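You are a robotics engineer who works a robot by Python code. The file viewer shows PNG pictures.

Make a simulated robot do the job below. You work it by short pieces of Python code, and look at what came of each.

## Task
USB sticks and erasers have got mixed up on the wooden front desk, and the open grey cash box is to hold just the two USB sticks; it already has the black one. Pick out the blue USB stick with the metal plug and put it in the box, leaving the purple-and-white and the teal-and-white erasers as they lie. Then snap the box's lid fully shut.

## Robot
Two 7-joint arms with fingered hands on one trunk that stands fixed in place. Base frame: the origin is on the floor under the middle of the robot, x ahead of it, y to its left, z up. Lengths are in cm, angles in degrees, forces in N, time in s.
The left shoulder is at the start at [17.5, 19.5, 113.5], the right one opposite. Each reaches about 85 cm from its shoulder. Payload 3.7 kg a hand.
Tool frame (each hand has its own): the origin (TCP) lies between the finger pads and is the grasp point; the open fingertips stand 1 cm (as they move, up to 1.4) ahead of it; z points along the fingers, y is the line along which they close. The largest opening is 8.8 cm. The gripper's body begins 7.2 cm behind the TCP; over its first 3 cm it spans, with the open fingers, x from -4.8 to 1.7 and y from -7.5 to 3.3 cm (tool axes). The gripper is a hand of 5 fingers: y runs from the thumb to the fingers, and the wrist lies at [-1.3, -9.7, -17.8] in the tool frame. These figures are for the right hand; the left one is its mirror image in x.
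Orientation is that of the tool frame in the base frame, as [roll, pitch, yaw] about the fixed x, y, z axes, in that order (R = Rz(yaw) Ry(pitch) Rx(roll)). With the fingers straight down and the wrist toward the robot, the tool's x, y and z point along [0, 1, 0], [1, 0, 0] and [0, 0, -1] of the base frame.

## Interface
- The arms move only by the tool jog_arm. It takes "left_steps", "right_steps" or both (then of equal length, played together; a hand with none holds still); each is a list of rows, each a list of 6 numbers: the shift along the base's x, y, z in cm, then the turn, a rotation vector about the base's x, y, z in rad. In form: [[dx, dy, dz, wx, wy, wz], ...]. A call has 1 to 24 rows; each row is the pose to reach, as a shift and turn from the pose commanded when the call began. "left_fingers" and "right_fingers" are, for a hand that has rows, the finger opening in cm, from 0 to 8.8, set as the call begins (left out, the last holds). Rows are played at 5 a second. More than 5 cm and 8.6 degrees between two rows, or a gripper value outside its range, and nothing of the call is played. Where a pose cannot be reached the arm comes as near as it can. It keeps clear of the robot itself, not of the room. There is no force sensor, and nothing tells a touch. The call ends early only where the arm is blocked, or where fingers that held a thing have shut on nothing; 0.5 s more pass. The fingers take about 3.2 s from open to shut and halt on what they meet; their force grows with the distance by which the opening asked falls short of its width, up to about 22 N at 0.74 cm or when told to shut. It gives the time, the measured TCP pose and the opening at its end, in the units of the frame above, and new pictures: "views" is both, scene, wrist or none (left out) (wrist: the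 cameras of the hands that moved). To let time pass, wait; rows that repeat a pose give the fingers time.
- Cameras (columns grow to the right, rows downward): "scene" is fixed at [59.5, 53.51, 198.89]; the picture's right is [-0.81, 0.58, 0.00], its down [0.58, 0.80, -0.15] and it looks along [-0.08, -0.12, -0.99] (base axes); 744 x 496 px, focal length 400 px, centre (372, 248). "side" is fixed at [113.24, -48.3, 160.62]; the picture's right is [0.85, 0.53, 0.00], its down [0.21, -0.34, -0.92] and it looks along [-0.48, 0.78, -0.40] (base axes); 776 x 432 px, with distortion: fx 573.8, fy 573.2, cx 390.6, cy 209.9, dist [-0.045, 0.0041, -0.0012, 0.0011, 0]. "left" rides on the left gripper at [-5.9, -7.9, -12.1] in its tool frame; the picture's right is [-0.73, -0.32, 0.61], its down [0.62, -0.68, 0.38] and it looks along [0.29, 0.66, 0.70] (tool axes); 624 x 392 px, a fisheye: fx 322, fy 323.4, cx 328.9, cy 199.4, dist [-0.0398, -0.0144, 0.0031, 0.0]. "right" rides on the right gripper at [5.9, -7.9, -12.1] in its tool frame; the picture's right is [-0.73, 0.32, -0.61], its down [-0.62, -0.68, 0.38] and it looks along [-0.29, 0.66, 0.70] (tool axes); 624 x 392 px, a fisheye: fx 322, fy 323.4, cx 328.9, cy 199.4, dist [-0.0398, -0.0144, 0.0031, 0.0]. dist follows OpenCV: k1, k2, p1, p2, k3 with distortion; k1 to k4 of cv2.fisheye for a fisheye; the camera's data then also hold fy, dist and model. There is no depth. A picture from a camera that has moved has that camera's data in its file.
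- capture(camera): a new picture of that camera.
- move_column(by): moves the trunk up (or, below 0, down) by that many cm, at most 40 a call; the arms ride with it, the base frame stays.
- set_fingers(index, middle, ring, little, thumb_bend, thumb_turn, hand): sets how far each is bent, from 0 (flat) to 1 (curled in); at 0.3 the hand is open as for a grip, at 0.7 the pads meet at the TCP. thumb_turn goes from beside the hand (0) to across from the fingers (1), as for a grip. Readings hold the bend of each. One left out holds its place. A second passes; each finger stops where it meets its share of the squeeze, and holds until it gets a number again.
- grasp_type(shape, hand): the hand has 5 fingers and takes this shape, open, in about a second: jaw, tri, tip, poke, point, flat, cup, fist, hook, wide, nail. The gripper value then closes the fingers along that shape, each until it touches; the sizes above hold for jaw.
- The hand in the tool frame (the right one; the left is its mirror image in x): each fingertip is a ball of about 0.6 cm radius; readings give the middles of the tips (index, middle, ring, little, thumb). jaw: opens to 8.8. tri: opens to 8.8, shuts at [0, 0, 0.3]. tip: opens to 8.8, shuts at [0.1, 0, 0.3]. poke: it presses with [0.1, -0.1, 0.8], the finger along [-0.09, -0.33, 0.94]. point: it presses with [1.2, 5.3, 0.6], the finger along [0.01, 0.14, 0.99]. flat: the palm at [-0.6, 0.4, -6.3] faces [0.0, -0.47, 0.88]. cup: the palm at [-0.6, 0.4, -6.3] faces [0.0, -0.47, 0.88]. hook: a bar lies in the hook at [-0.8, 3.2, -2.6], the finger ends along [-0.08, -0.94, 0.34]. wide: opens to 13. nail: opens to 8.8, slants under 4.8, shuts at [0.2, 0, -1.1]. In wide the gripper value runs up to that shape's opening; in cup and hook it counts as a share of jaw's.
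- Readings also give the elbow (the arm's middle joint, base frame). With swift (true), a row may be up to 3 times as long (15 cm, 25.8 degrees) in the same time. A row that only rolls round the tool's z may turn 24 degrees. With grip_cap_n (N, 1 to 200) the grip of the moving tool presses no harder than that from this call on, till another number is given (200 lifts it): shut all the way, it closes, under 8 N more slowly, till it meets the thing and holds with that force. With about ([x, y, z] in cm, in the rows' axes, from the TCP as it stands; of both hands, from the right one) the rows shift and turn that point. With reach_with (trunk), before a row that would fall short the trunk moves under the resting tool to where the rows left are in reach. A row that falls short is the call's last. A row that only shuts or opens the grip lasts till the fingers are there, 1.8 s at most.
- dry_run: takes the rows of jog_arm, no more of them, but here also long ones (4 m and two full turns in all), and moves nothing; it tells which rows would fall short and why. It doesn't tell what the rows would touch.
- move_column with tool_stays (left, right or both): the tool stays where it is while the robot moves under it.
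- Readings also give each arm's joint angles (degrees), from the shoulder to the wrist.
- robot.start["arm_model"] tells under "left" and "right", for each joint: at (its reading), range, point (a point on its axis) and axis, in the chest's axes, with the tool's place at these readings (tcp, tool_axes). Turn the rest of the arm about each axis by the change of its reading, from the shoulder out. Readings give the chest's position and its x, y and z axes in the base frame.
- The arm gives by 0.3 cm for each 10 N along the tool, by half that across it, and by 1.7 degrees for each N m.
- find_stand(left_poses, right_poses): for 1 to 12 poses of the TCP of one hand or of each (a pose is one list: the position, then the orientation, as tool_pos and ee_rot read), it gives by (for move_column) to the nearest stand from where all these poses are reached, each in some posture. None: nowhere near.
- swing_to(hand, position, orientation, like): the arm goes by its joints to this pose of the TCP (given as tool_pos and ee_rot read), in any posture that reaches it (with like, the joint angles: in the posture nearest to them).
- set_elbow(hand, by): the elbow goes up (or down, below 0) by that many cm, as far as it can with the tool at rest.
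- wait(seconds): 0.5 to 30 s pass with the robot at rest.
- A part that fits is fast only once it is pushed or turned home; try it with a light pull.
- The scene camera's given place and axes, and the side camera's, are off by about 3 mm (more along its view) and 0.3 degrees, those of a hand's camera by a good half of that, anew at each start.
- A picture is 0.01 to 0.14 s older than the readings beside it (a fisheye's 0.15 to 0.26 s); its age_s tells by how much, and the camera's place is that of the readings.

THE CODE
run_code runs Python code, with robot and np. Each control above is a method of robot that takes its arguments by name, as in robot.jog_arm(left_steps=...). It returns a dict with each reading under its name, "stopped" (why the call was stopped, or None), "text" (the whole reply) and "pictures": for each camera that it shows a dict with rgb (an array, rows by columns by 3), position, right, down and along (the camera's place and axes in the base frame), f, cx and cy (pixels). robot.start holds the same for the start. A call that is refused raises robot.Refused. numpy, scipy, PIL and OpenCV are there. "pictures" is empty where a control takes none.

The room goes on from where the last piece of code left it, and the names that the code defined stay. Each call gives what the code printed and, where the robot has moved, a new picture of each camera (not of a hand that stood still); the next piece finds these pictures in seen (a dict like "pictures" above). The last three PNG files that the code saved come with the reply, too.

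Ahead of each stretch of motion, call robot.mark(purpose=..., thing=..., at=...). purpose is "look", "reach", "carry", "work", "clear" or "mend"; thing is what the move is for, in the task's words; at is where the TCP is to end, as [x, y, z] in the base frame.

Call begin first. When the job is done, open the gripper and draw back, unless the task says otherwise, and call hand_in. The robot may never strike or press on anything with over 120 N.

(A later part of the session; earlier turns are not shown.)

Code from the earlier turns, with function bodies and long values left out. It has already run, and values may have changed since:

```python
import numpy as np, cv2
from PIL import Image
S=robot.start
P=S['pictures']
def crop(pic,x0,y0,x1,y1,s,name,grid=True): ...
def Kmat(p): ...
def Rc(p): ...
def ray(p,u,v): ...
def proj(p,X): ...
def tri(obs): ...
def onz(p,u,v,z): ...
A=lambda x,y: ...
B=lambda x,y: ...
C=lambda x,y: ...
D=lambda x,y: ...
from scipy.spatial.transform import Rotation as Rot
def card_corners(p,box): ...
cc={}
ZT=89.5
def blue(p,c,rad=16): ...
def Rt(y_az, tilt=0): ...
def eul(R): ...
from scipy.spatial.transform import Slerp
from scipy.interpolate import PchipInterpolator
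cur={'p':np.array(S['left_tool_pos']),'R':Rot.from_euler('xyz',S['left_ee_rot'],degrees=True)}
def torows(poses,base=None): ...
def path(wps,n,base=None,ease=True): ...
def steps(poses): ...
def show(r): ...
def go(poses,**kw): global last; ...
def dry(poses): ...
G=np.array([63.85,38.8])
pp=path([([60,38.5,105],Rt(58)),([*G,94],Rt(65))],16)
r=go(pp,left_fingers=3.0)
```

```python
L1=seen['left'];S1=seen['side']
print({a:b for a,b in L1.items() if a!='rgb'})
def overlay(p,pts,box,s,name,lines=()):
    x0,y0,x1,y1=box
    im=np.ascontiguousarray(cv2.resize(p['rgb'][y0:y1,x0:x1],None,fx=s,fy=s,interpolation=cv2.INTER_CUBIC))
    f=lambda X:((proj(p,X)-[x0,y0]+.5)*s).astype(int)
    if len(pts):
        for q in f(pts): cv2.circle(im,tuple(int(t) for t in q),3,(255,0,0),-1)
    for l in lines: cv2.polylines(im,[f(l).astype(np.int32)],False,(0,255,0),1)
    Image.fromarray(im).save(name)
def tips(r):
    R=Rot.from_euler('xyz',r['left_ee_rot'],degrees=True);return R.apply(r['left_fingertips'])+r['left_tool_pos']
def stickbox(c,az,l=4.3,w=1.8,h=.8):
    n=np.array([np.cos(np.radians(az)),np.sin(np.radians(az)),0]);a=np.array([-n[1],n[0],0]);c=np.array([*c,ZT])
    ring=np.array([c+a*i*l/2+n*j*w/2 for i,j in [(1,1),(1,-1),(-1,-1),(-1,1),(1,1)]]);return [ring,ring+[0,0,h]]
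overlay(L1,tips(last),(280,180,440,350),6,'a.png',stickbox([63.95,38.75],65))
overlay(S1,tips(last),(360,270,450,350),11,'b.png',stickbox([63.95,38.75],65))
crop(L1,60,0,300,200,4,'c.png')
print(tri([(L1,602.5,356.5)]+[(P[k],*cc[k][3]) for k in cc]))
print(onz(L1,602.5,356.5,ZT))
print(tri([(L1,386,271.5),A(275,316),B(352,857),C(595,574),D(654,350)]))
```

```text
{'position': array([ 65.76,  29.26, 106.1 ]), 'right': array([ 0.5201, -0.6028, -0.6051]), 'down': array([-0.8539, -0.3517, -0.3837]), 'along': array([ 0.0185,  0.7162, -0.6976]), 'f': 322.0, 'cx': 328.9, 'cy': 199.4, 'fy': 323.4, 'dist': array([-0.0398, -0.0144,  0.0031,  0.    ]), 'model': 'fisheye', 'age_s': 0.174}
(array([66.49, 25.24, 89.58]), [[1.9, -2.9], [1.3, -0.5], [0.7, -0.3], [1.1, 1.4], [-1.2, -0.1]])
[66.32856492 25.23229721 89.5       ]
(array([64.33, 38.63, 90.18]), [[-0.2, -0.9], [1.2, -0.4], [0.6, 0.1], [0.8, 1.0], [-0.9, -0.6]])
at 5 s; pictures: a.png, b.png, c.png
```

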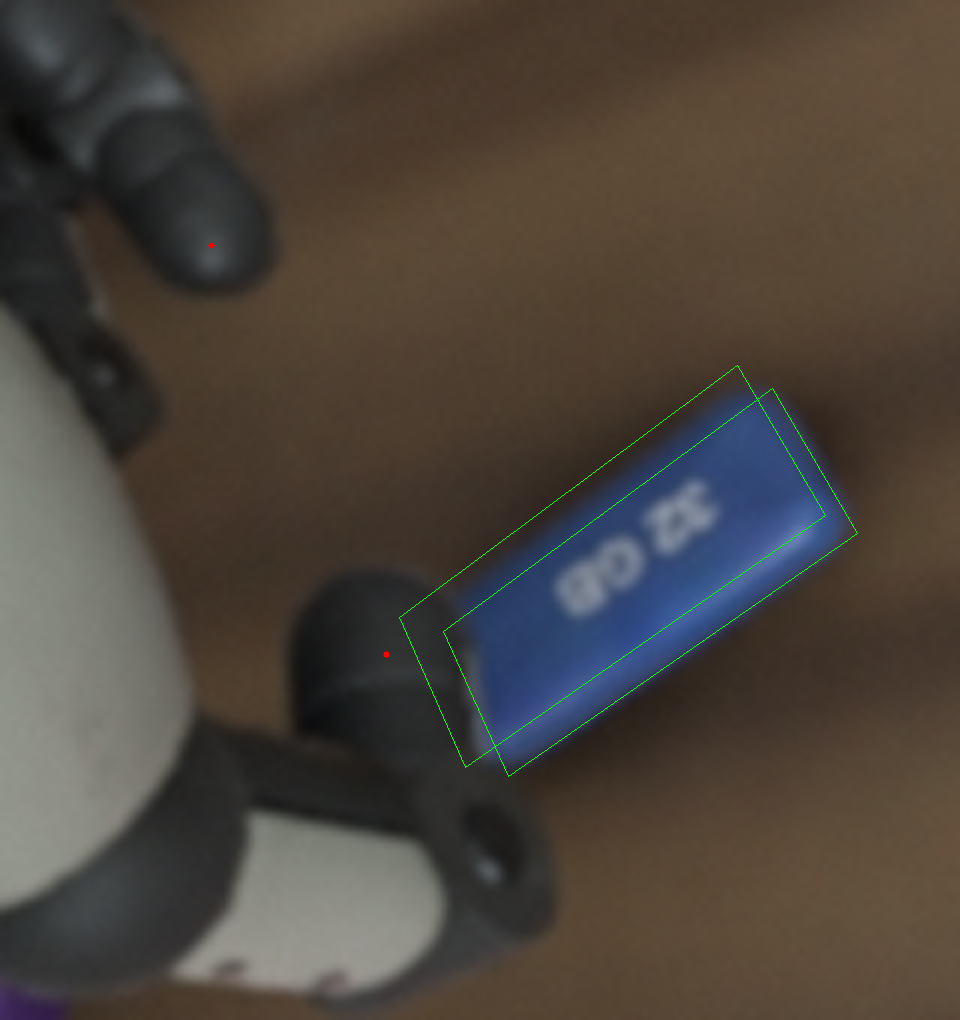

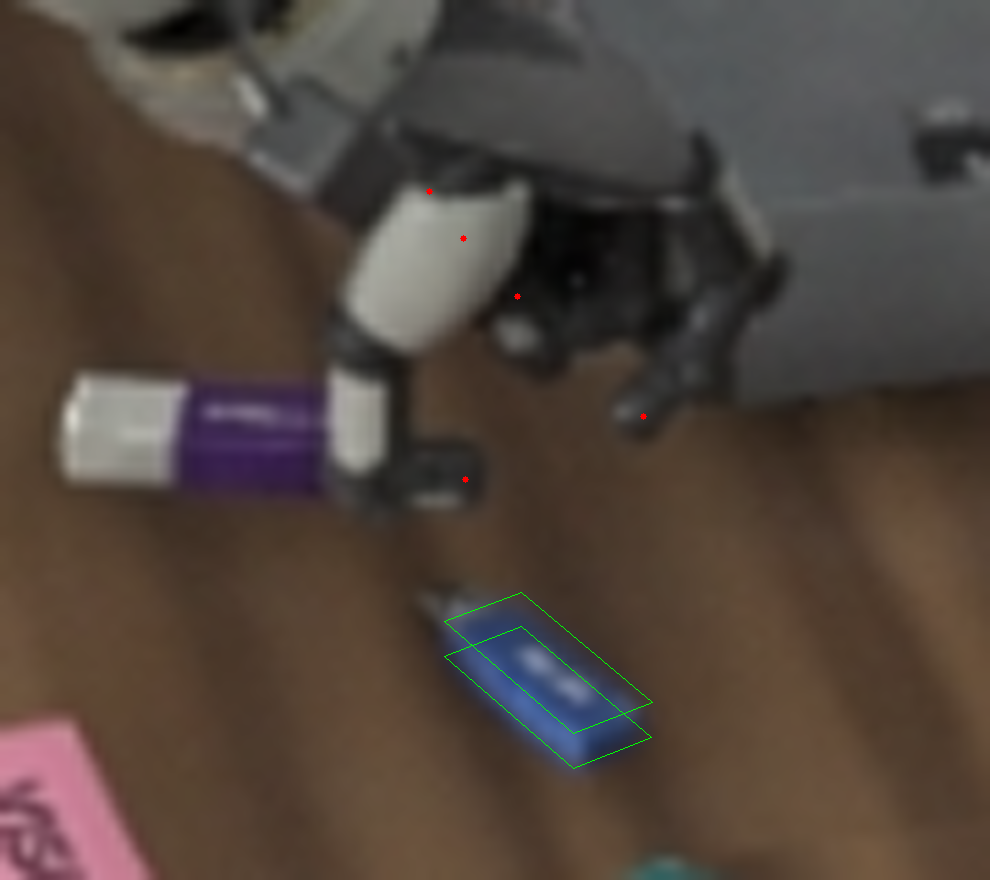

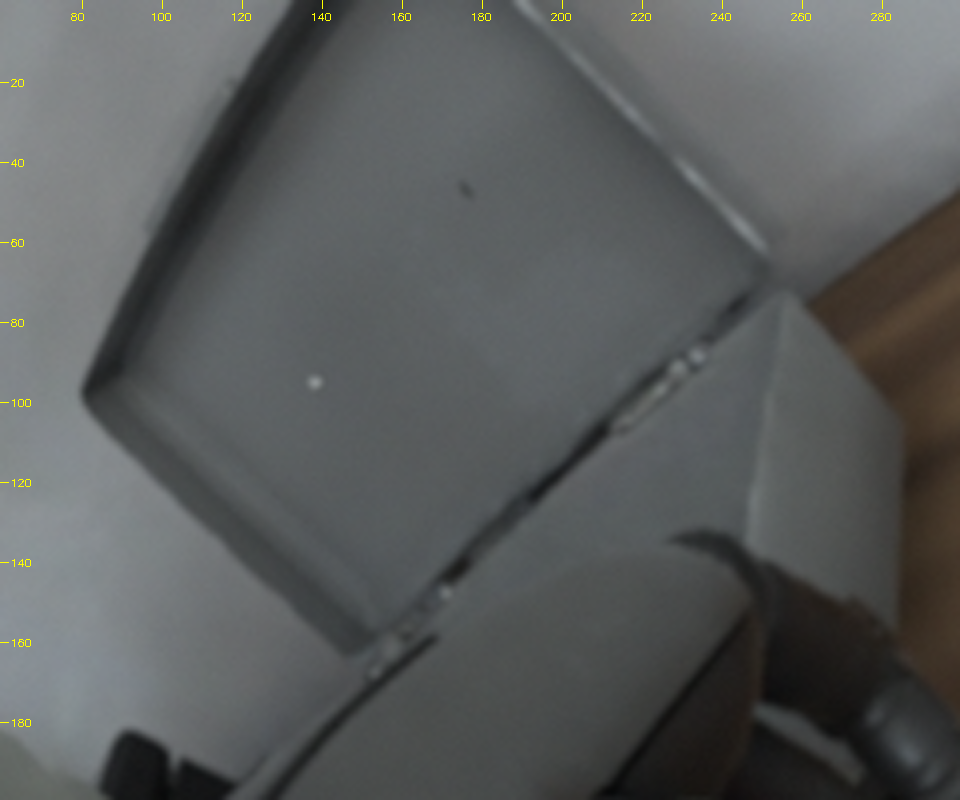

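```python
G=np.array([63.65,38.85])
robot.mark(purpose='reach',thing='blue USB stick',at=[*G,88.95])
R65=Rt(65)
r=go([([63.75,38.83,92.8],R65),([*G,91.2],R65),([*G,90.0],R65),([*G,89.3],R65),([*G,88.95],R65)],views='wrist')
print(tips(r).round(2))
Image.fromarray(r['pictures']['left']['rgb']).save('a.png')
if r['stopped'] is None:
    r=go([([*G,88.95],R65)],left_fingers=0,grip_cap_n=5)
    print(tips(r).round(2)); print(r['text'])
```

```text
stopped None
time_s 5.9
left_tool_pos [63.64, 38.83, 88.8]
left_ee_rot [-179.8, 0.2, 154.8]
left_gripper_width 2.97
left_shape nail
left_bend [0.66, 0.93, 0.95, 0.96, 0.49, 1.0]
left_fingertips [[-0.08, 2.04, -0.96], [0.75, -0.32, -3.97], [2.11, -0.62, -4.64], [3.07, -0.74, -5.2], [-0.21, -2.11, -1.12]]
left_joint angles [-25.9, 133.2, 21.9, 107.3, 68.4, -64.7, 125.4]
left_elbow [37.83, 42.9, 126.3]
chest position [15.81, -0.05, 114.34]
[[64.58 40.65 89.75]
 [62.82 38.88 92.77]
 [61.46 39.19 93.43]
 [60.54 39.49 93.99]
 [62.93 36.84 89.93]]
stopped None
time_s 7.4
left_tool_pos [63.64, 38.82, 88.85]
left_ee_rot [-179.8, 0.2, 154.8]
left_gripper_width 1.33
left_shape nail
left_bend [0.73, 0.96, 0.97, 0.98, 0.5, 1.0]
left_fingertips [[-0.2, 1.14, -1.0], [0.8, -0.28, -4.28], [2.05, -0.55, -4.87], [3.08, -0.72, -5.48], [-0.21, -1.53, -1.22]]
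left_joint angles [-25.8, 133.2, 21.9, 107.4, 68.5, -64.7, 125.4]
left_elbow [37.83, 42.9, 126.3]
chest position [15.8, -0.05, 114.35]
[[64.3  39.77 89.85]
 [62.79 38.93 93.13]
 [61.54 39.22 93.71]
 [60.54 39.51 94.32]
 [63.18 37.35 90.08]]
time_s: 7.4
left_tool_pos: [63.64, 38.82, 88.85]
left_ee_rot: [-179.8, 0.2, 154.8]
left_gripper_width: 1.33
left_shape: nail
left_bend: [0.73, 0.96, 0.97, 0.98, 0.5, 1.0]
left_fingertips: [[-0.2, 1.14, -1.0], [0.8, -0.28, -4.28], [2.05, -0.55, -4.87], [3.08, -0.72, -5.48], [-0.21, -1.53, -1.22]]
left_joint angles: [-25.8, 133.2, 21.9, 107.4, 68.5, -64.7, 125.4]
left_elbow: [37.83, 42.9, 126.3]
right_tool_pos: [42.34, 8.44, 129.74]
right_ee_rot: [-179.9, -0.1, 90.0]
right_gripper_width: 8.77
right_shape: jaw
right_bend: [0.3, 0.3, 0.3, 0.3, 0.3, 0.97]
right_fingertips: [[0.49, 4.88, 0.22], [-0.9, 5.0, 0.28], [-2.25, 4.96, -0.02], [-3.58, 4.87, -1.65], [0.05, -4.93, 0.12]]
right_joint angles: [157.9, 6.6, -63.7, 99.8, 101.1, -115.3, 97.1]
right_elbow: [41.3, -20.58, 137.2]
left joints allow a turn about the tool's z of: [360.0, -90.0]
trunk travel left (down, up): [-15.8, 25.7]
chest position: [15.8, -0.05, 114.35]
chest axes: [[0.9046, 0.0, -0.4263], [0.0, 1.0, 0.0], [0.4263, 0.0, 0.9046]]
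at 7 s; pictures: scene, left, side, a.png
```

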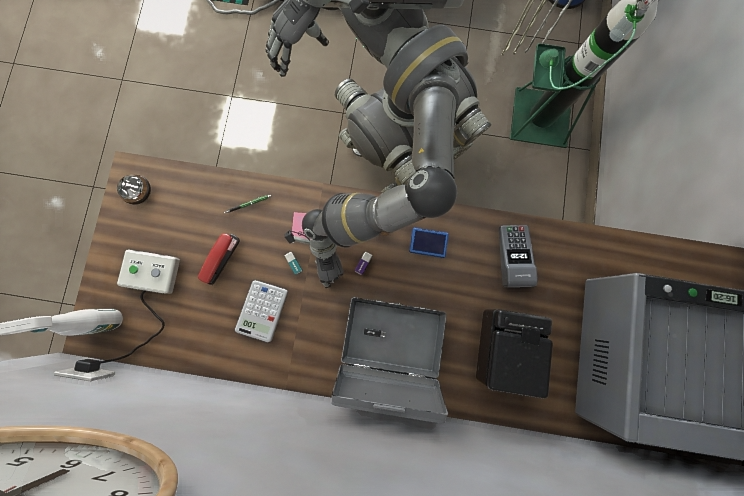

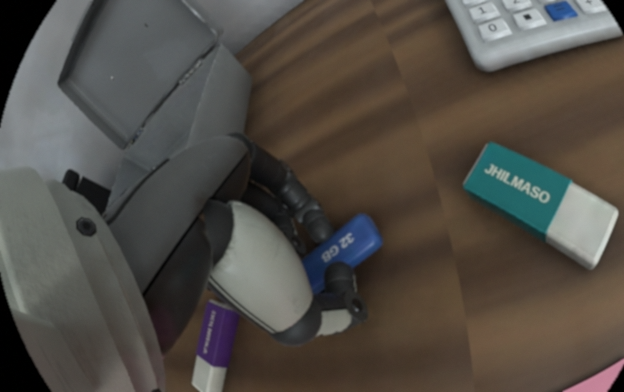

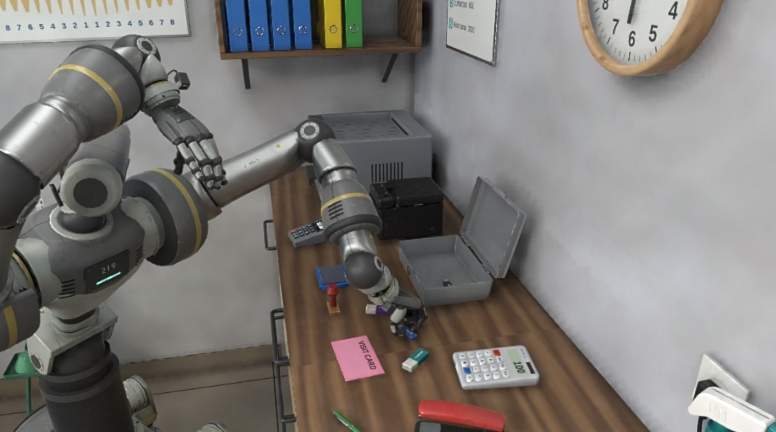

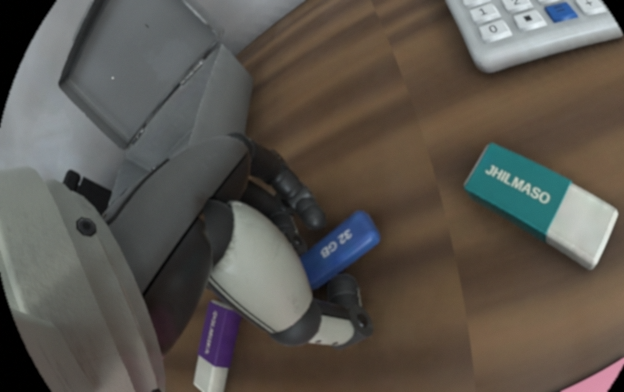

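```python
L2=seen['left'];S2=seen['side']
overlay(L2,tips(last),(280,180,400,330),7,'a.png',stickbox([63.95,38.75],65))
overlay(S2,[],(380,300,440,350),16,'b.png')
im=np.array(Image.open('a.png'))
crop(L2,440,120,624,392,4,'c.png')
```

```text
at 7 s; pictures: a.png, b.png, c.png
```

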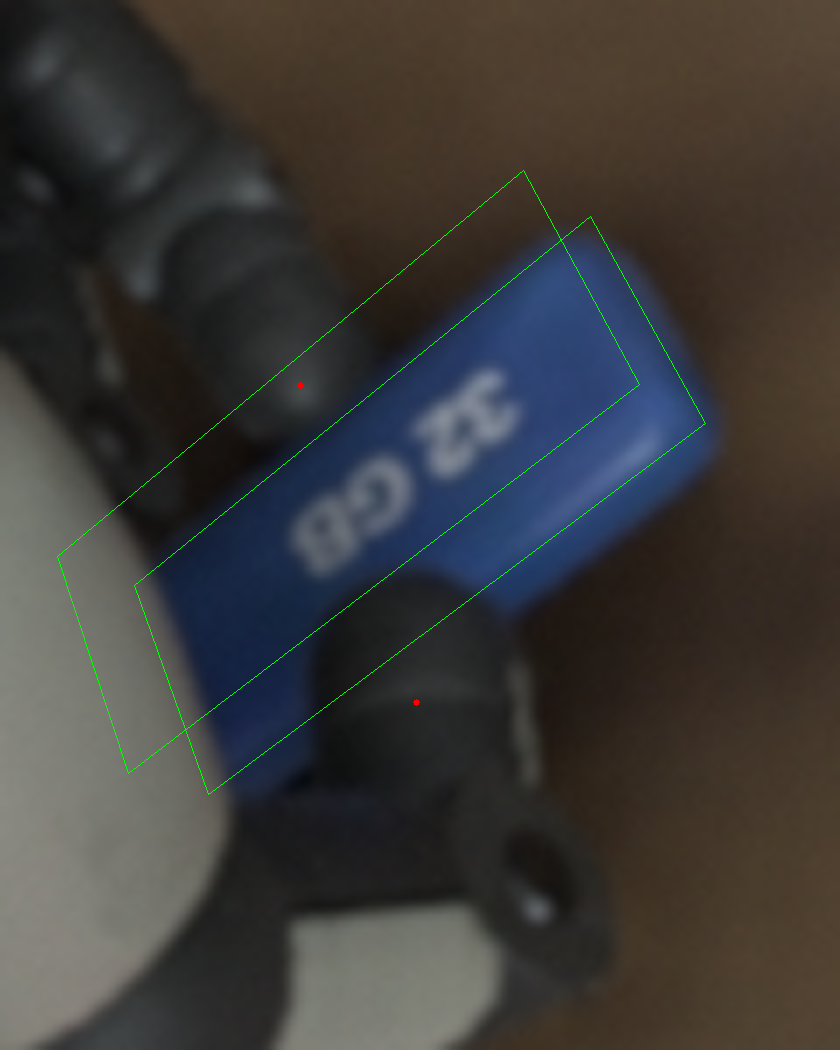

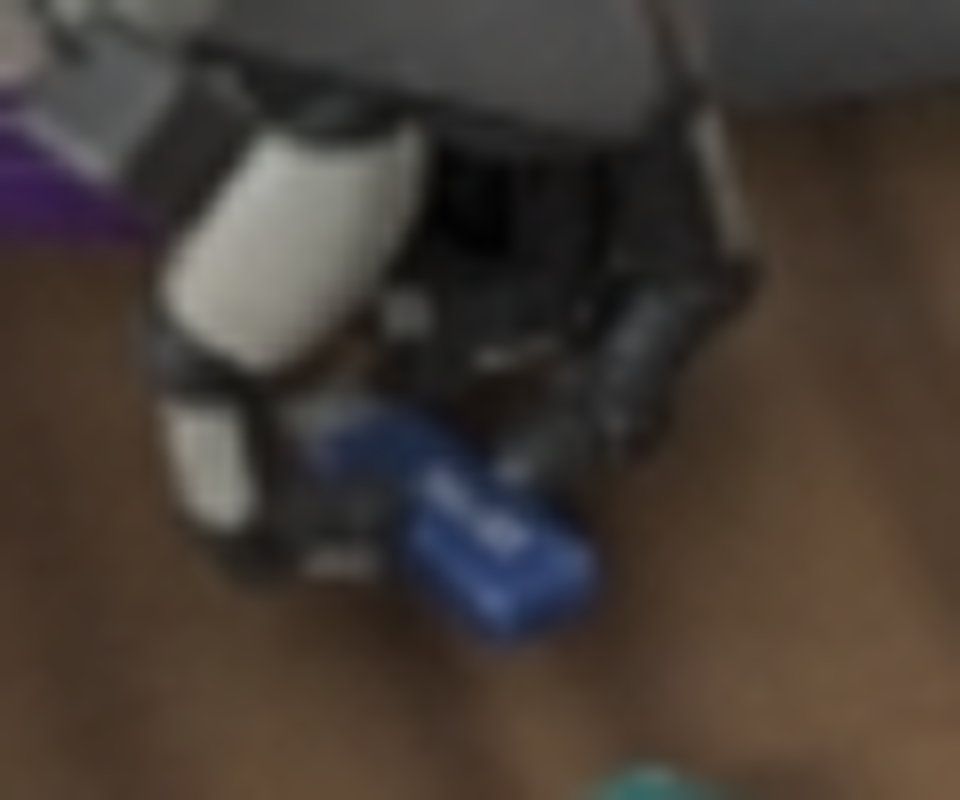

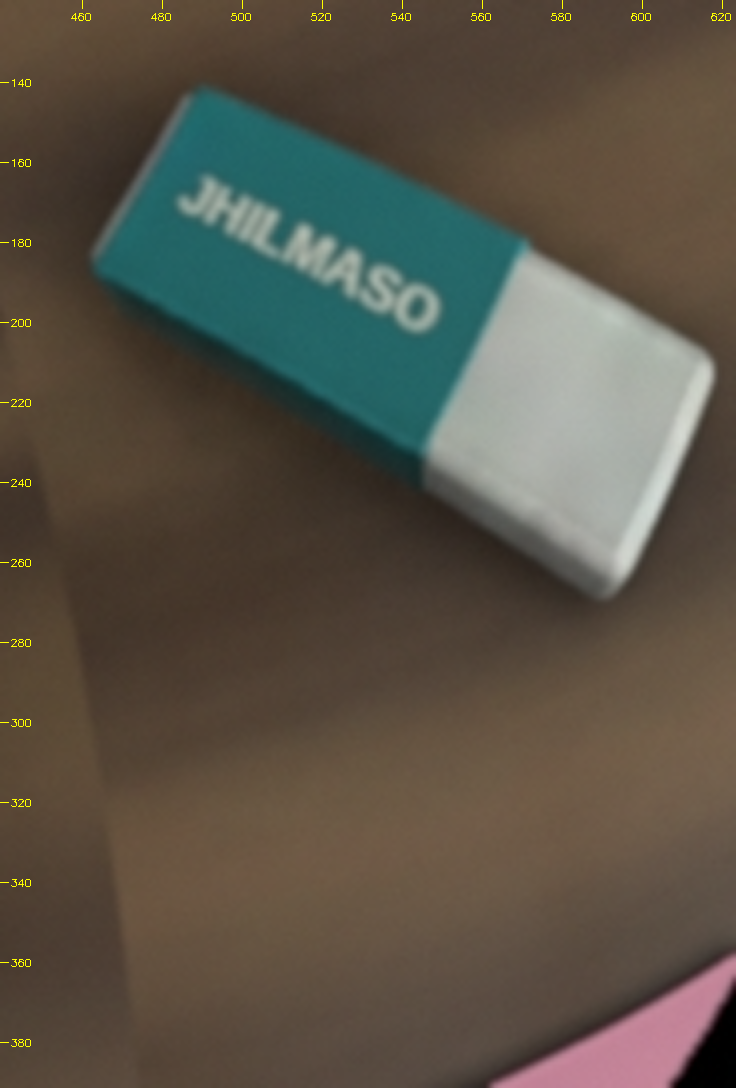

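```python
AZ=45.4
ed=np.array([np.cos(np.radians(AZ)),np.sin(np.radians(AZ)),0]);ew=np.array([-ed[1],ed[0],0]);ez=np.array([0,0,1.])
BC=np.array([59.25,62.8,0]);PL=BC+0.3*ed+3.0*ew
print(PL)
robot.mark(purpose='carry',thing='blue USB stick',at=[round(PL[0],1),round(PL[1],1),89.3])
r=go([([*G,88.95+0.8*i],R65) for i in range(1,5)])
```

```text
[57.32456778 65.12006697  0.        ]
stopped None
time_s 8.7
left_tool_pos [63.65, 38.96, 92.01]
left_ee_rot [-179.8, 0.2, 154.8]
left_gripper_width 1.22
left_shape nail
left_bend [0.73, 0.99, 1.0, 1.0, 0.5, 1.0]
left_fingertips [[-0.2, 1.14, -1.0], [0.71, -0.24, -4.78], [2.07, -0.45, -5.36], [2.99, -0.71, -5.85], [-0.19, -1.49, -1.15]]
left_joint angles [-21.1, 132.4, 22.0, 108.2, 71.5, -66.9, 121.7]
left_elbow [36.07, 43.35, 127.79]
chest position [15.8, -0.05, 114.35]
at 9 s; pictures: scene, left, side
```

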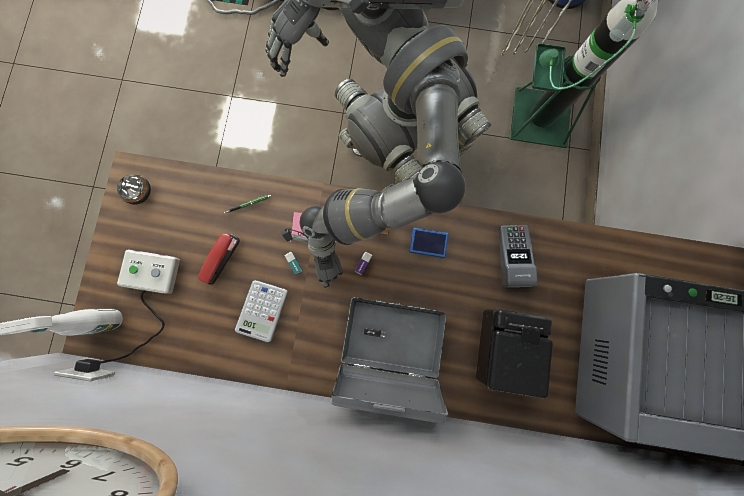

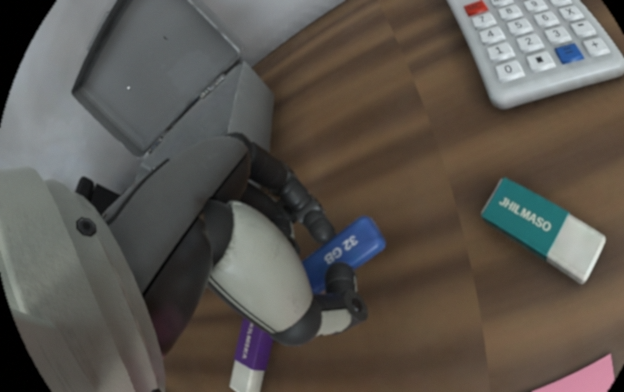

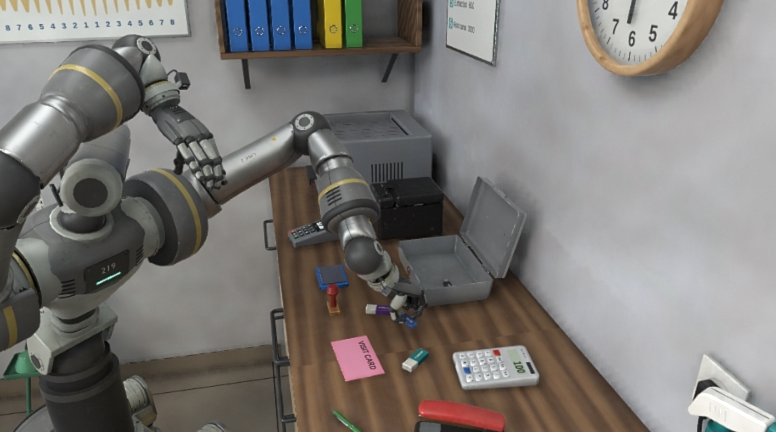

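```python
bl=tri([A(505,610),C(325,314),D(295,648)]);bu=tri([A(275,316),C(595,574),D(654,350)]);print(bl,bu)
dz=float(np.clip(bl[0][2]-bu[0][2],0.15,0.6));zpl=88.95+dz+0.2;print(zpl)
RB=Rt(AZ)
pp=path([([63.4,39.8,96.5],Rt(64)),([61.8,46.5,99],Rt(59)),([58.5,60.5,98.7],Rt(48)),([*PL[:2],95],RB),([*PL[:2],90.6],RB)],15)+[([*PL[:2],zpl+0.4],RB),([*PL[:2],zpl],RB)]
print(steps(pp));print(np.array([p for p,_ in pp]).round(1))
d=dry(pp)
if 'every row is in reach' in d['text']: r=go(pp)
```

```text
(array([63.43, 58.66, 90.67]), [[0.8, -0.1], [0.6, 0.6], [-0.8, -0.3]]) (array([64.45, 38.69, 90.02]), [[1.0, 0.1], [1.0, 0.9], [-1.0, -0.5]])
89.75
(np.float64(3.241824467077523), np.float64(2.3769423573107664))
[[63.6 39.  93.8]
 [63.5 39.4 95.6]
 [63.3 40.2 97. ]
 [62.8 42.4 98.2]
 [62.1 45.4 98.9]
 [61.4 48.3 99. ]
 [60.7 51.4 99. ]
 [59.9 54.6 98.9]
 [59.2 57.6 98.8]
 [58.6 60.3 98.7]
 [57.9 63.  97.7]
 [57.4 64.9 95.8]
 [57.3 65.1 94. ]
 [57.3 65.1 92.1]
 [57.3 65.1 90.6]
 [57.3 65.1 90.2]
 [57.3 65.1 89.8]]
every row is in reach
left fingertips at the last pose, as now bent (base frame): [[58.3, 65.8, 90.7], [56.7, 65.6, 94.4], [55.5, 66.3, 95.0], [54.7, 67.0, 95.5], [56.4, 64.0, 90.8]]
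stopped None
time_s 12.5
left_tool_pos [57.33, 65.31, 89.67]
left_ee_rot [-179.9, 0.0, 135.1]
left_gripper_width 1.22
left_shape nail
left_bend [0.73, 0.99, 1.0, 1.0, 0.5, 1.0]
left_fingertips [[-0.18, 1.09, -0.96], [0.71, -0.24, -4.78], [2.11, -0.44, -5.41], [2.99, -0.71, -5.85], [-0.15, -1.53, -1.06]]
left_joint angles [27.9, 93.9, -17.5, 84.5, 66.0, -49.1, 52.7]
left_elbow [20.46, 52.73, 115.21]
chest position [15.83, -0.05, 114.31]
at 13 s; pictures: scene, left, side
```

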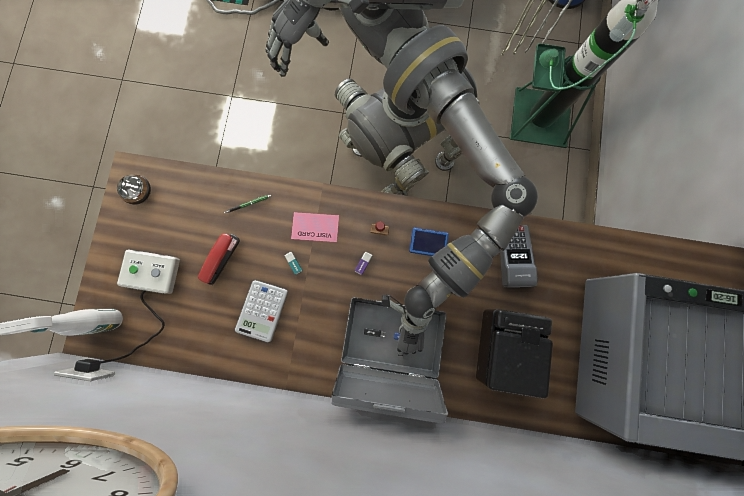

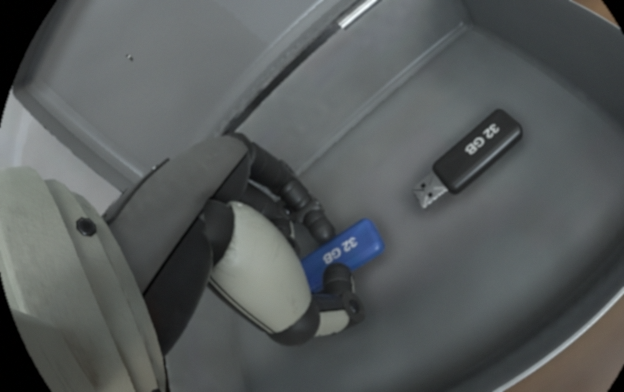

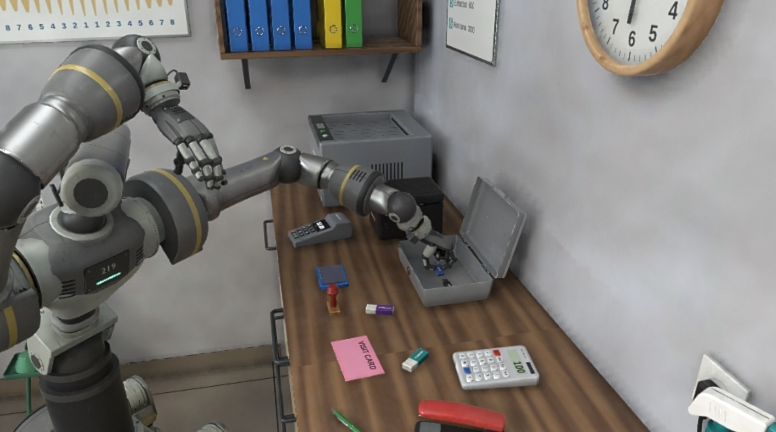

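```python
L3=seen['left'];S3=seen['side'];T3=seen['scene']
print('black',tri([A(505,610),C(325,314),D(295,648),(L3,482.5,138.5)]))
print('black',tri([A(505,610),B(540,620),(L3,482.5,138.5)]))
crop(S3,410,235,470,295,14,'a.png')
crop(T3,365,390,415,420,18,'b.png')
crop(S3,465,165,535,290,8,'c.png')
```

```text
black (array([63.41, 58.78, 90.46]), [[1.1, 0.2], [0.3, 1.0], [-0.6, 0.3], [3.5, -6.6]])
black (array([63.1 , 58.66, 91.  ]), [[1.8, -0.8], [0.9, 0.6], [2.9, -7.6]])
at 13 s; pictures: a.png, b.png, c.png
```

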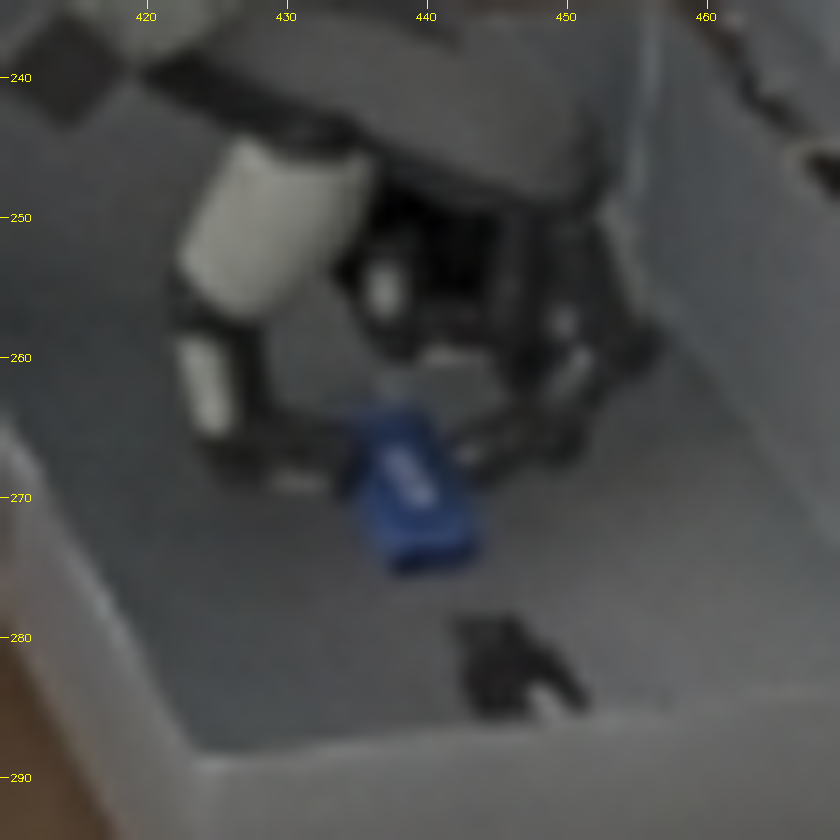

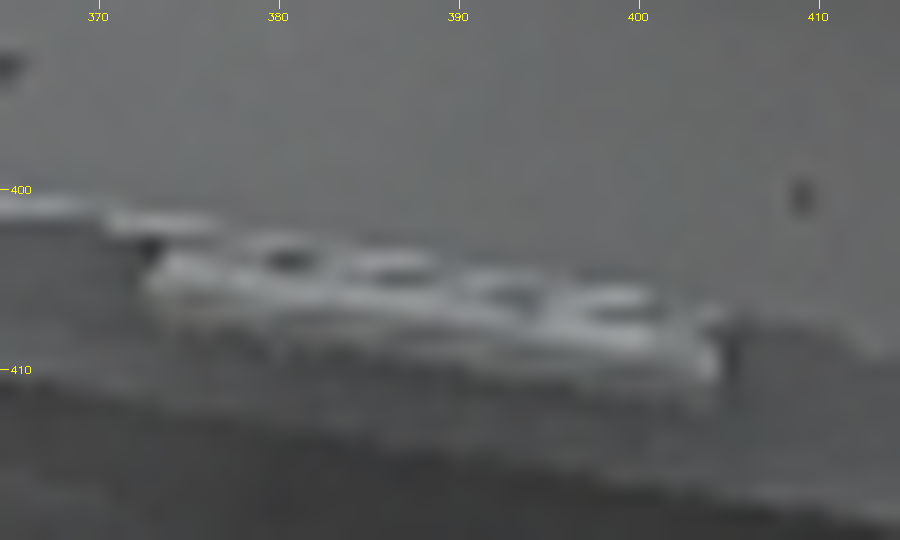

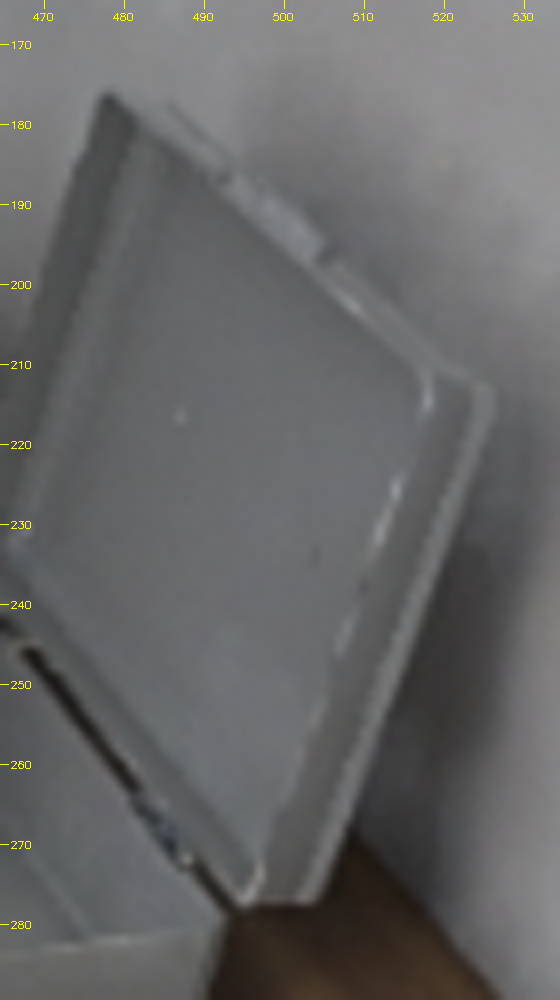

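```python
print('blue',tri([(S3,438.6,268.6),(L3,341,250.5)]))
for z in [90,90.4,90.8]: print(z,onz(L3,482.5,138.5,z).round(2),onz(*A(505,610),z).round(2))
# size of the labels in the close picture
crop(L3,300,90,540,310,5,'a.png')
dd=np.abs(T3['rgb'].astype(int)-P['scene']['rgb']).clip(0,85).astype(np.uint8)*3
Image.fromarray(cv2.resize(dd[200:440,220:480],None,fx=3,fy=3)).save('b.png')
H=np.array([65.1,68.85,95.0])
def bx(X): X=np.array(X)-H; return np.array([X@ed,X@ew,X[2]]).round(2)
for n,X in dict(FR=[62.18,48.37,94.77],BR=[73.6,60.03,94.83],FL=[44.92,65.59,94.73],BL=[56.27,77.3,94.64],LR=[77,63.6,111.09],LL=[59.58,80.76,110.68],LRb=[78.17,64.98,110.36],r0=[74.1,60.38,95.41],l0=[56.62,77.65,95.34],w0=[93.6,54.8,89.5],w1=[55.9,91.9,89.5]).items(): print(n,bx(X))
for n,o in dict(hingeR=[A(458,778),B(728,545),C(395,118),(L1,60+660/4-.5,390/4-.5)],hingeL=[A(735,826),(L1,60+408/4-.5,635/4-.5)],rivL=[A(697,955),B(737,286),(L1,138,95),(L3,130,57)],rivR=[A(478,917),(L1,175.8,46.8)],tabR=[(T3,373.5,405),(S3,504.5,194.3)],LL=[A(889,1020),B(692,82),(L1,80.3,97.5)]).items():
    X,e=tri(o);print(n,X,bx(X),e)
```

```text
blue (array([57.54, 64.33, 90.85]), [[-0.1, 0.0], [-0.4, -0.4]])
90 [63.38 59.06 90.  ] [63.64 58.59 90.  ]
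90.4 [63.12 58.94 90.4 ] [63.62 58.57 90.4 ]
90.8 [62.86 58.82 90.8 ] [63.61 58.55 90.8 ]
FR [-16.63 -12.3   -0.23]
BR [ -0.31 -12.25  -0.17]
FL [-16.49  12.08  -0.27]
BL [-0.18 12.22 -0.36]
LR [  4.62 -12.16  16.09]
LL [ 4.6  12.29 15.68]
LRb [  6.42 -12.02  15.36]
r0 [  0.29 -12.36   0.41]
l0 [ 0.31 12.22  0.34]
w0 [ 10.01 -30.16  -5.5 ]
w1 [ 9.95 22.74 -5.5 ]
hingeR [70.04 63.86 94.72] [-0.08 -7.02 -0.28] [[0.8, -0.0], [0.4, 0.2], [0.4, 0.9], [-1.5, -1.4]]
hingeL [59.77 73.7  94.68] [-0.29  7.2  -0.32] [[1.4, -1.4], [1.5, -3.3]]
rivL [ 64.85  76.02 102.11] [4.93 5.21 7.11] [[1.0, -0.3], [0.6, 0.6], [0.1, 1.1], [-0.9, -4.0]]
rivR [ 72.28  68.65 102.18] [ 4.9  -5.25  7.18] [[0.2, -0.1], [0.2, -0.4]]
tabR [ 70.97  70.12 111.62] [ 5.03 -3.29 16.62] [[0.2, -0.4], [0.4, -0.1]]
LL [ 59.75  80.79 110.6 ] [ 4.75 12.19 15.6 ] [[-0.6, 0.6], [0.6, 0.4], [-1.5, 1.8]]
at 13 s; pictures: a.png, b.png
```

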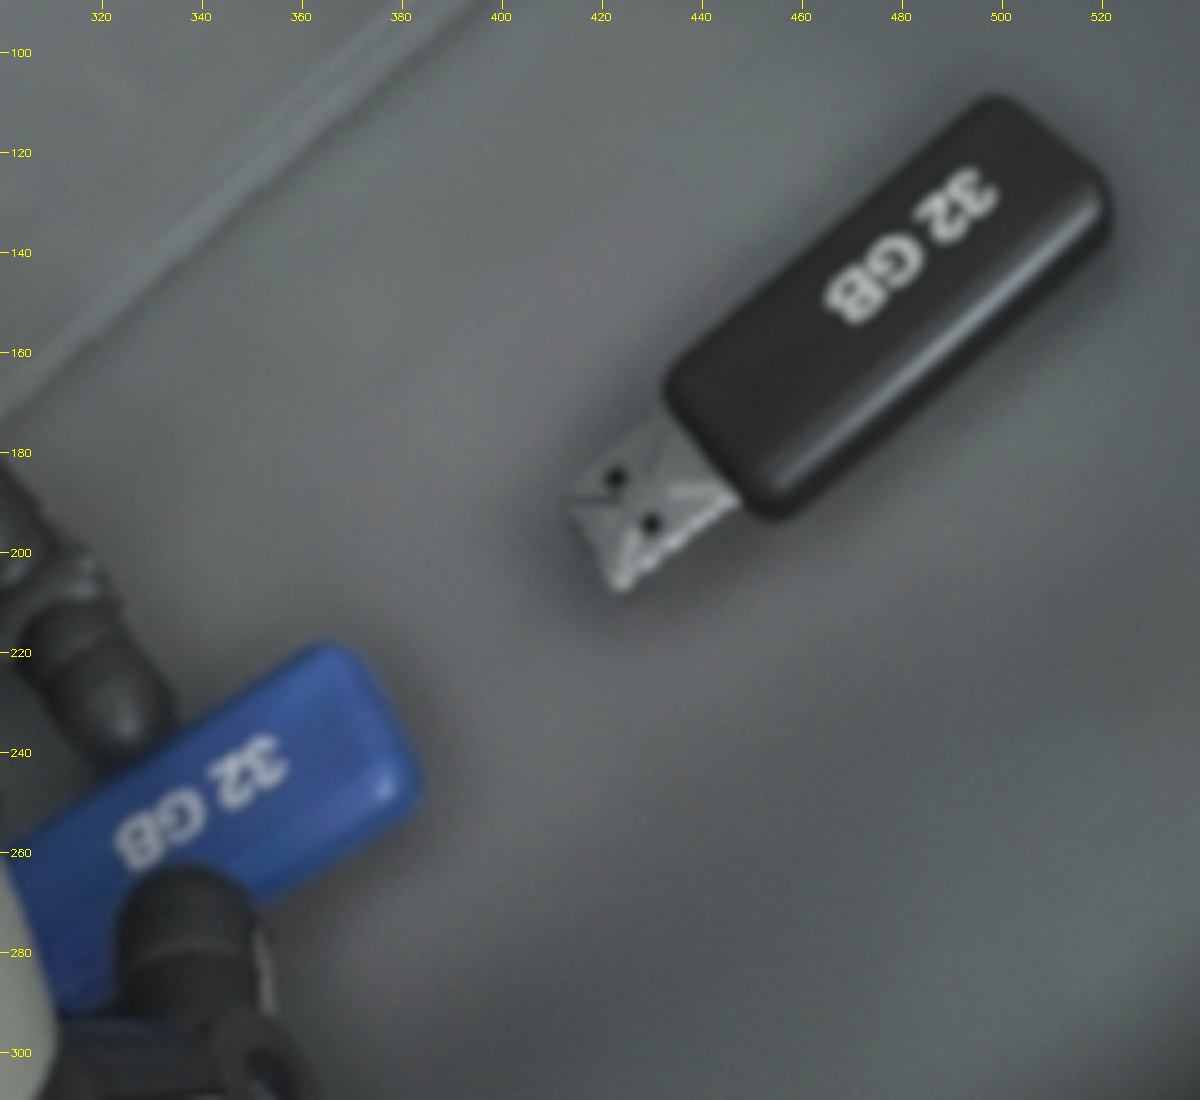

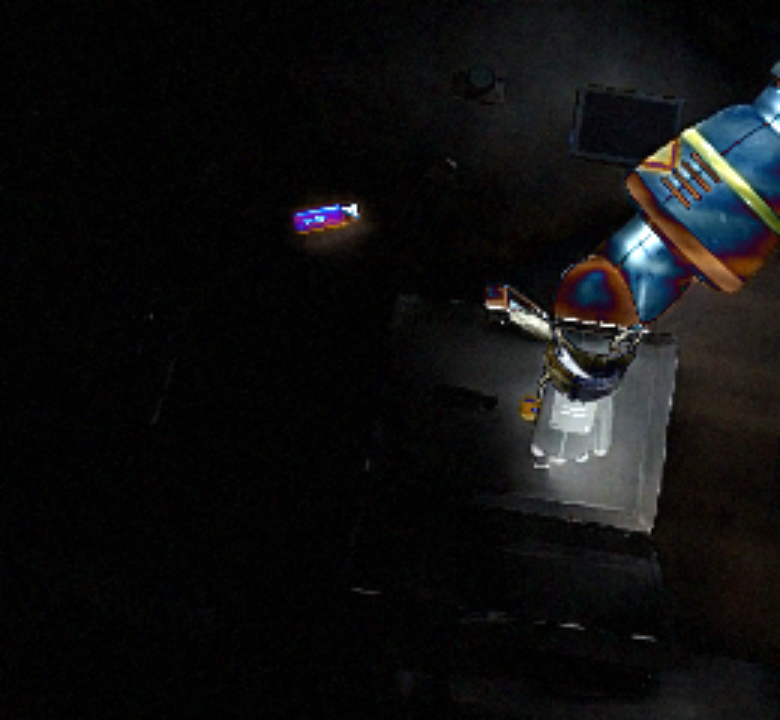

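```python
H=np.array([65.1,68.85,95.0])-0.1*ed-0.25*ez
def W(d,w,z): return H+d*ed+w*ew+z*ez
def lidpt(r,h,th):
    t=np.radians(th);return np.array([-r*np.cos(t)+h*np.sin(t), r*np.sin(t)+h*np.cos(t)])
def pose_tip(dz,tau,yf,w=-1.0,zf=0.27):
    R=Rt(AZ,tau);return (W(dz[0],w,dz[1])-R.apply([0,yf,zf]),R)
base={'p':np.array([*PL[:2],89.4]),'R':RB}
up=path([(W(-8,2.8,1.5),Rt(AZ,1)),(W(-5.5,1,12),Rt(AZ,10)),(W(-2,-0.3,18),Rt(AZ,17)),(W(2.5,-1,19.5),Rt(AZ,20))],12,base=base)
arc=[pose_tip((8.7,13),20,5)]+[pose_tip(lidpt(14.5,3.5,th),tau,2.7) for th,tau in [(90,22),(70,26),(45,30),(20,30),(0,18)]]
print(np.array([bx(p) for p,_ in up+arc]))
d=dry(up+arc)
if 'every row is in reach' in d['text']:
    go([(base['p'],RB)])
    robot.mark(purpose='clear',thing='blue USB stick',at=[round(float(x),1) for x in base['p']])
    r=go([(base['p'],RB)],left_fingers=3.2)
    robot.mark(purpose='reach',thing="cash box's lid",at=[round(float(x),1) for x in arc[0][0]])
    print(steps(up))
    r=go(up,left_fingers=8.8,grip_cap_n=200)
    r=robot.grasp_type(shape='jaw',hand='left');last=r;show(r)
```

```text
[[ -8.04   2.89  -3.9 ]
 [ -8.04   2.85  -1.89]
 [ -8.02   2.82   0.55]
 [ -7.87   2.69   3.29]
 [ -7.31   2.26   6.26]
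 [ -6.43   1.63   9.27]
 [ -5.45   0.97  12.15]
 [ -4.23   0.41  15.07]
 [ -2.69  -0.09  17.4 ]
 [ -0.97  -0.54  18.58]
 [  0.94  -0.82  19.24]
 [  2.5   -1.    19.5 ]
 [  3.91  -1.    11.54]
 [  0.9   -1.    13.74]
 [ -4.22  -1.    13.88]
 [-10.25  -1.    11.61]
 [-14.9   -1.     7.13]
 [-17.15  -1.     2.92]]
every row is in reach
left fingertips at the last pose, as now bent (base frame): [[54.3, 56.3, 98.9], [52.0, 55.3, 102.1], [50.7, 56.0, 102.7], [49.8, 56.4, 103.0], [52.5, 54.6, 98.2]]
stopped None
time_s 13.1
left_tool_pos [57.33, 65.27, 89.56]
left_ee_rot [-179.9, 0.1, 135.1]
left_gripper_width 1.28
left_shape nail
left_bend [0.73, 0.99, 1.0, 1.0, 0.5, 1.0]
left_fingertips [[-0.18, 1.24, -1.03], [0.71, -0.24, -4.78], [2.11, -0.44, -5.41], [2.99, -0.71, -5.85], [-0.08, -1.39, -1.17]]
left_joint angles [27.8, 93.8, -17.8, 84.4, 65.8, -48.6, 52.8]
left_elbow [20.35, 52.62, 114.56]
chest position [15.81, -0.08, 114.32]
stopped None
time_s 14.7
left_tool_pos [57.28, 65.33, 89.41]
left_ee_rot [-179.9, 0.0, 135.1]
left_gripper_width 3.23
left_shape nail
left_bend [0.65, 0.93, 0.96, 0.97, 0.45, 1.0]
left_fingertips [[-0.06, 2.15, -1.06], [0.74, -0.25, -3.94], [2.13, -0.61, -4.75], [3.0, -0.71, -5.24], [-0.12, -2.3, -1.1]]
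left_joint angles [27.7, 93.8, -17.9, 84.4, 65.8, -48.5, 52.9]
left_elbow [20.35, 52.62, 114.56]
chest position [15.83, -0.05, 114.31]
(np.float64(3.213474056543965), np.float64(2.9901770641021717))
stopped None
time_s 17.6
left_tool_pos [67.48, 69.85, 114.25]
left_ee_rot [160.1, -0.2, 135.3]
left_gripper_width 8.78
left_shape nail
left_bend [0.3, 0.93, 0.95, 0.96, 0.3, 0.97]
left_fingertips [[-0.03, 4.87, 0.15], [0.76, -0.31, -3.95], [2.13, -0.61, -4.75], [3.0, -0.71, -5.24], [0.01, -5.02, 0.07]]
left_joint angles [-0.9, 118.1, 14.0, 63.6, 81.8, -41.6, 45.8]
left_elbow [27.46, 48.34, 126.99]
chest position [15.69, 0.04, 114.34]
stopped None
time_s 18.5
left_tool_pos [67.45, 69.84, 114.22]
left_ee_rot [160.0, -0.2, 135.3]
left_gripper_width 8.28
left_shape jaw
left_bend [0.32, 0.34, 0.37, 0.42, 0.3, 0.97]
left_fingertips [[-0.44, 4.84, 0.25], [0.82, 4.5, 0.26], [2.37, 4.17, 0.23], [3.59, 3.88, -1.27], [0.01, -5.02, 0.07]]
left_joint angles [-0.8, 118.0, 13.9, 63.8, 81.6, -41.6, 46.0]
left_elbow [27.46, 48.34, 126.99]
chest position [15.68, 0.03, 114.34]
at 18 s; pictures: scene, left, side
```

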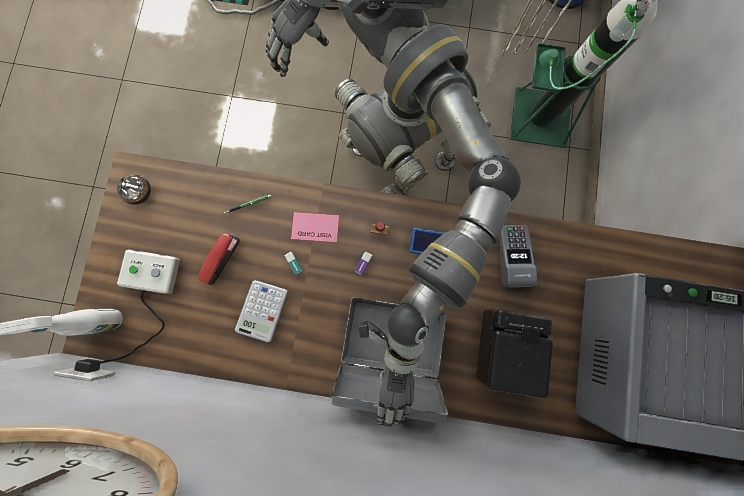

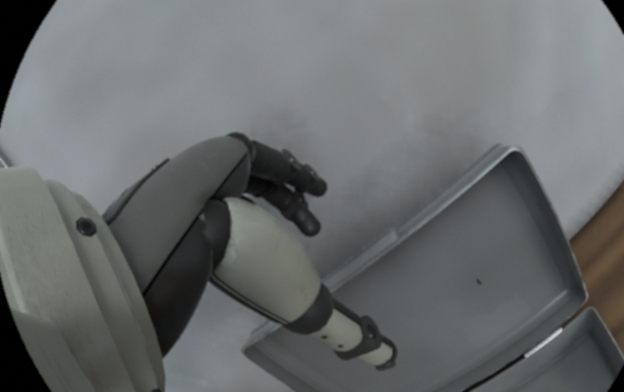

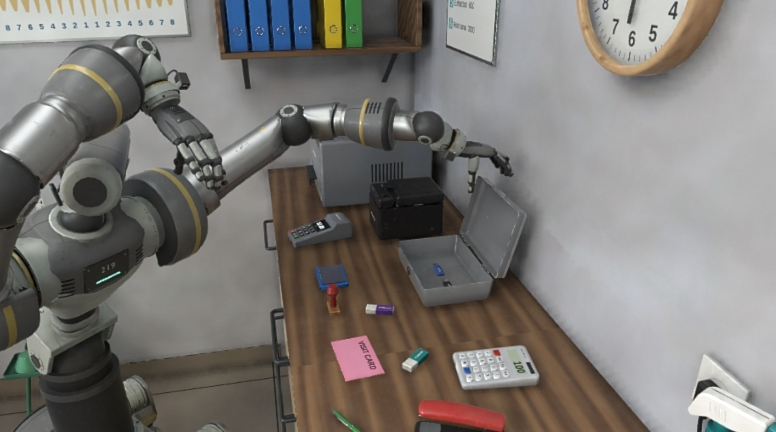

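```python
L4=seen['left'];S4=seen['side'];T4=seen['scene']
print(np.array([bx(t) for t in tips(last)]))
def lidlines(th,hh=2.7,Ln=16.6):
    out=[]
    for h in (0,hh):
        c=[(0,-12.3),(Ln,-12.3),(Ln,12.3),(0,12.3),(0,-12.3)];q=[]
        for (r0,w0),(r1,w1) in zip(c[:-1],c[1:]):
            for t in np.linspace(0,1,12):
                dz=lidpt(r0+(r1-r0)*t,h,th);q.append(W(dz[0],w0+(w1-w0)*t,dz[1]))
        out.append(np.array(q))
    return out
wall=[np.array([W(10.1,-1,z) for z in np.linspace(-5.3,30,5)]),np.array([W(10.1,w,-5.35) for w in np.linspace(-50,40,12)])]
overlay(S4,tips(last),(430,120,550,300),6,'a.png',lidlines(106.5)+wall)
crop(S4,440,125,530,205,11,'b.png')
crop(L4,440,120,624,340,5,'c.png')
# wall foot from the side camera and scene camera
for u,v in [(559.5,326),(510,269),(461,214)]: print(bx(onz(S4,u,v,89.4)))
for u,v in [(378,0.5),(265,73)]: print(bx(onz(L1,u,v,89.4)))
```

```text
[[ 7.09 -1.43 20.89]
 [ 6.77 -0.17 20.77]
 [ 6.46  1.38 20.69]
 [ 5.67  2.6  22.  ]
 [-2.24 -0.95 17.69]]
[  9.8  -25.54  -5.35]
[ 9.99  0.17 -5.35]
[ 9.9  35.97 -5.35]
[  8.3  -25.68  -5.35]
[ 9.2  -7.4  -5.35]
at 18 s; pictures: a.png, b.png, c.png
```

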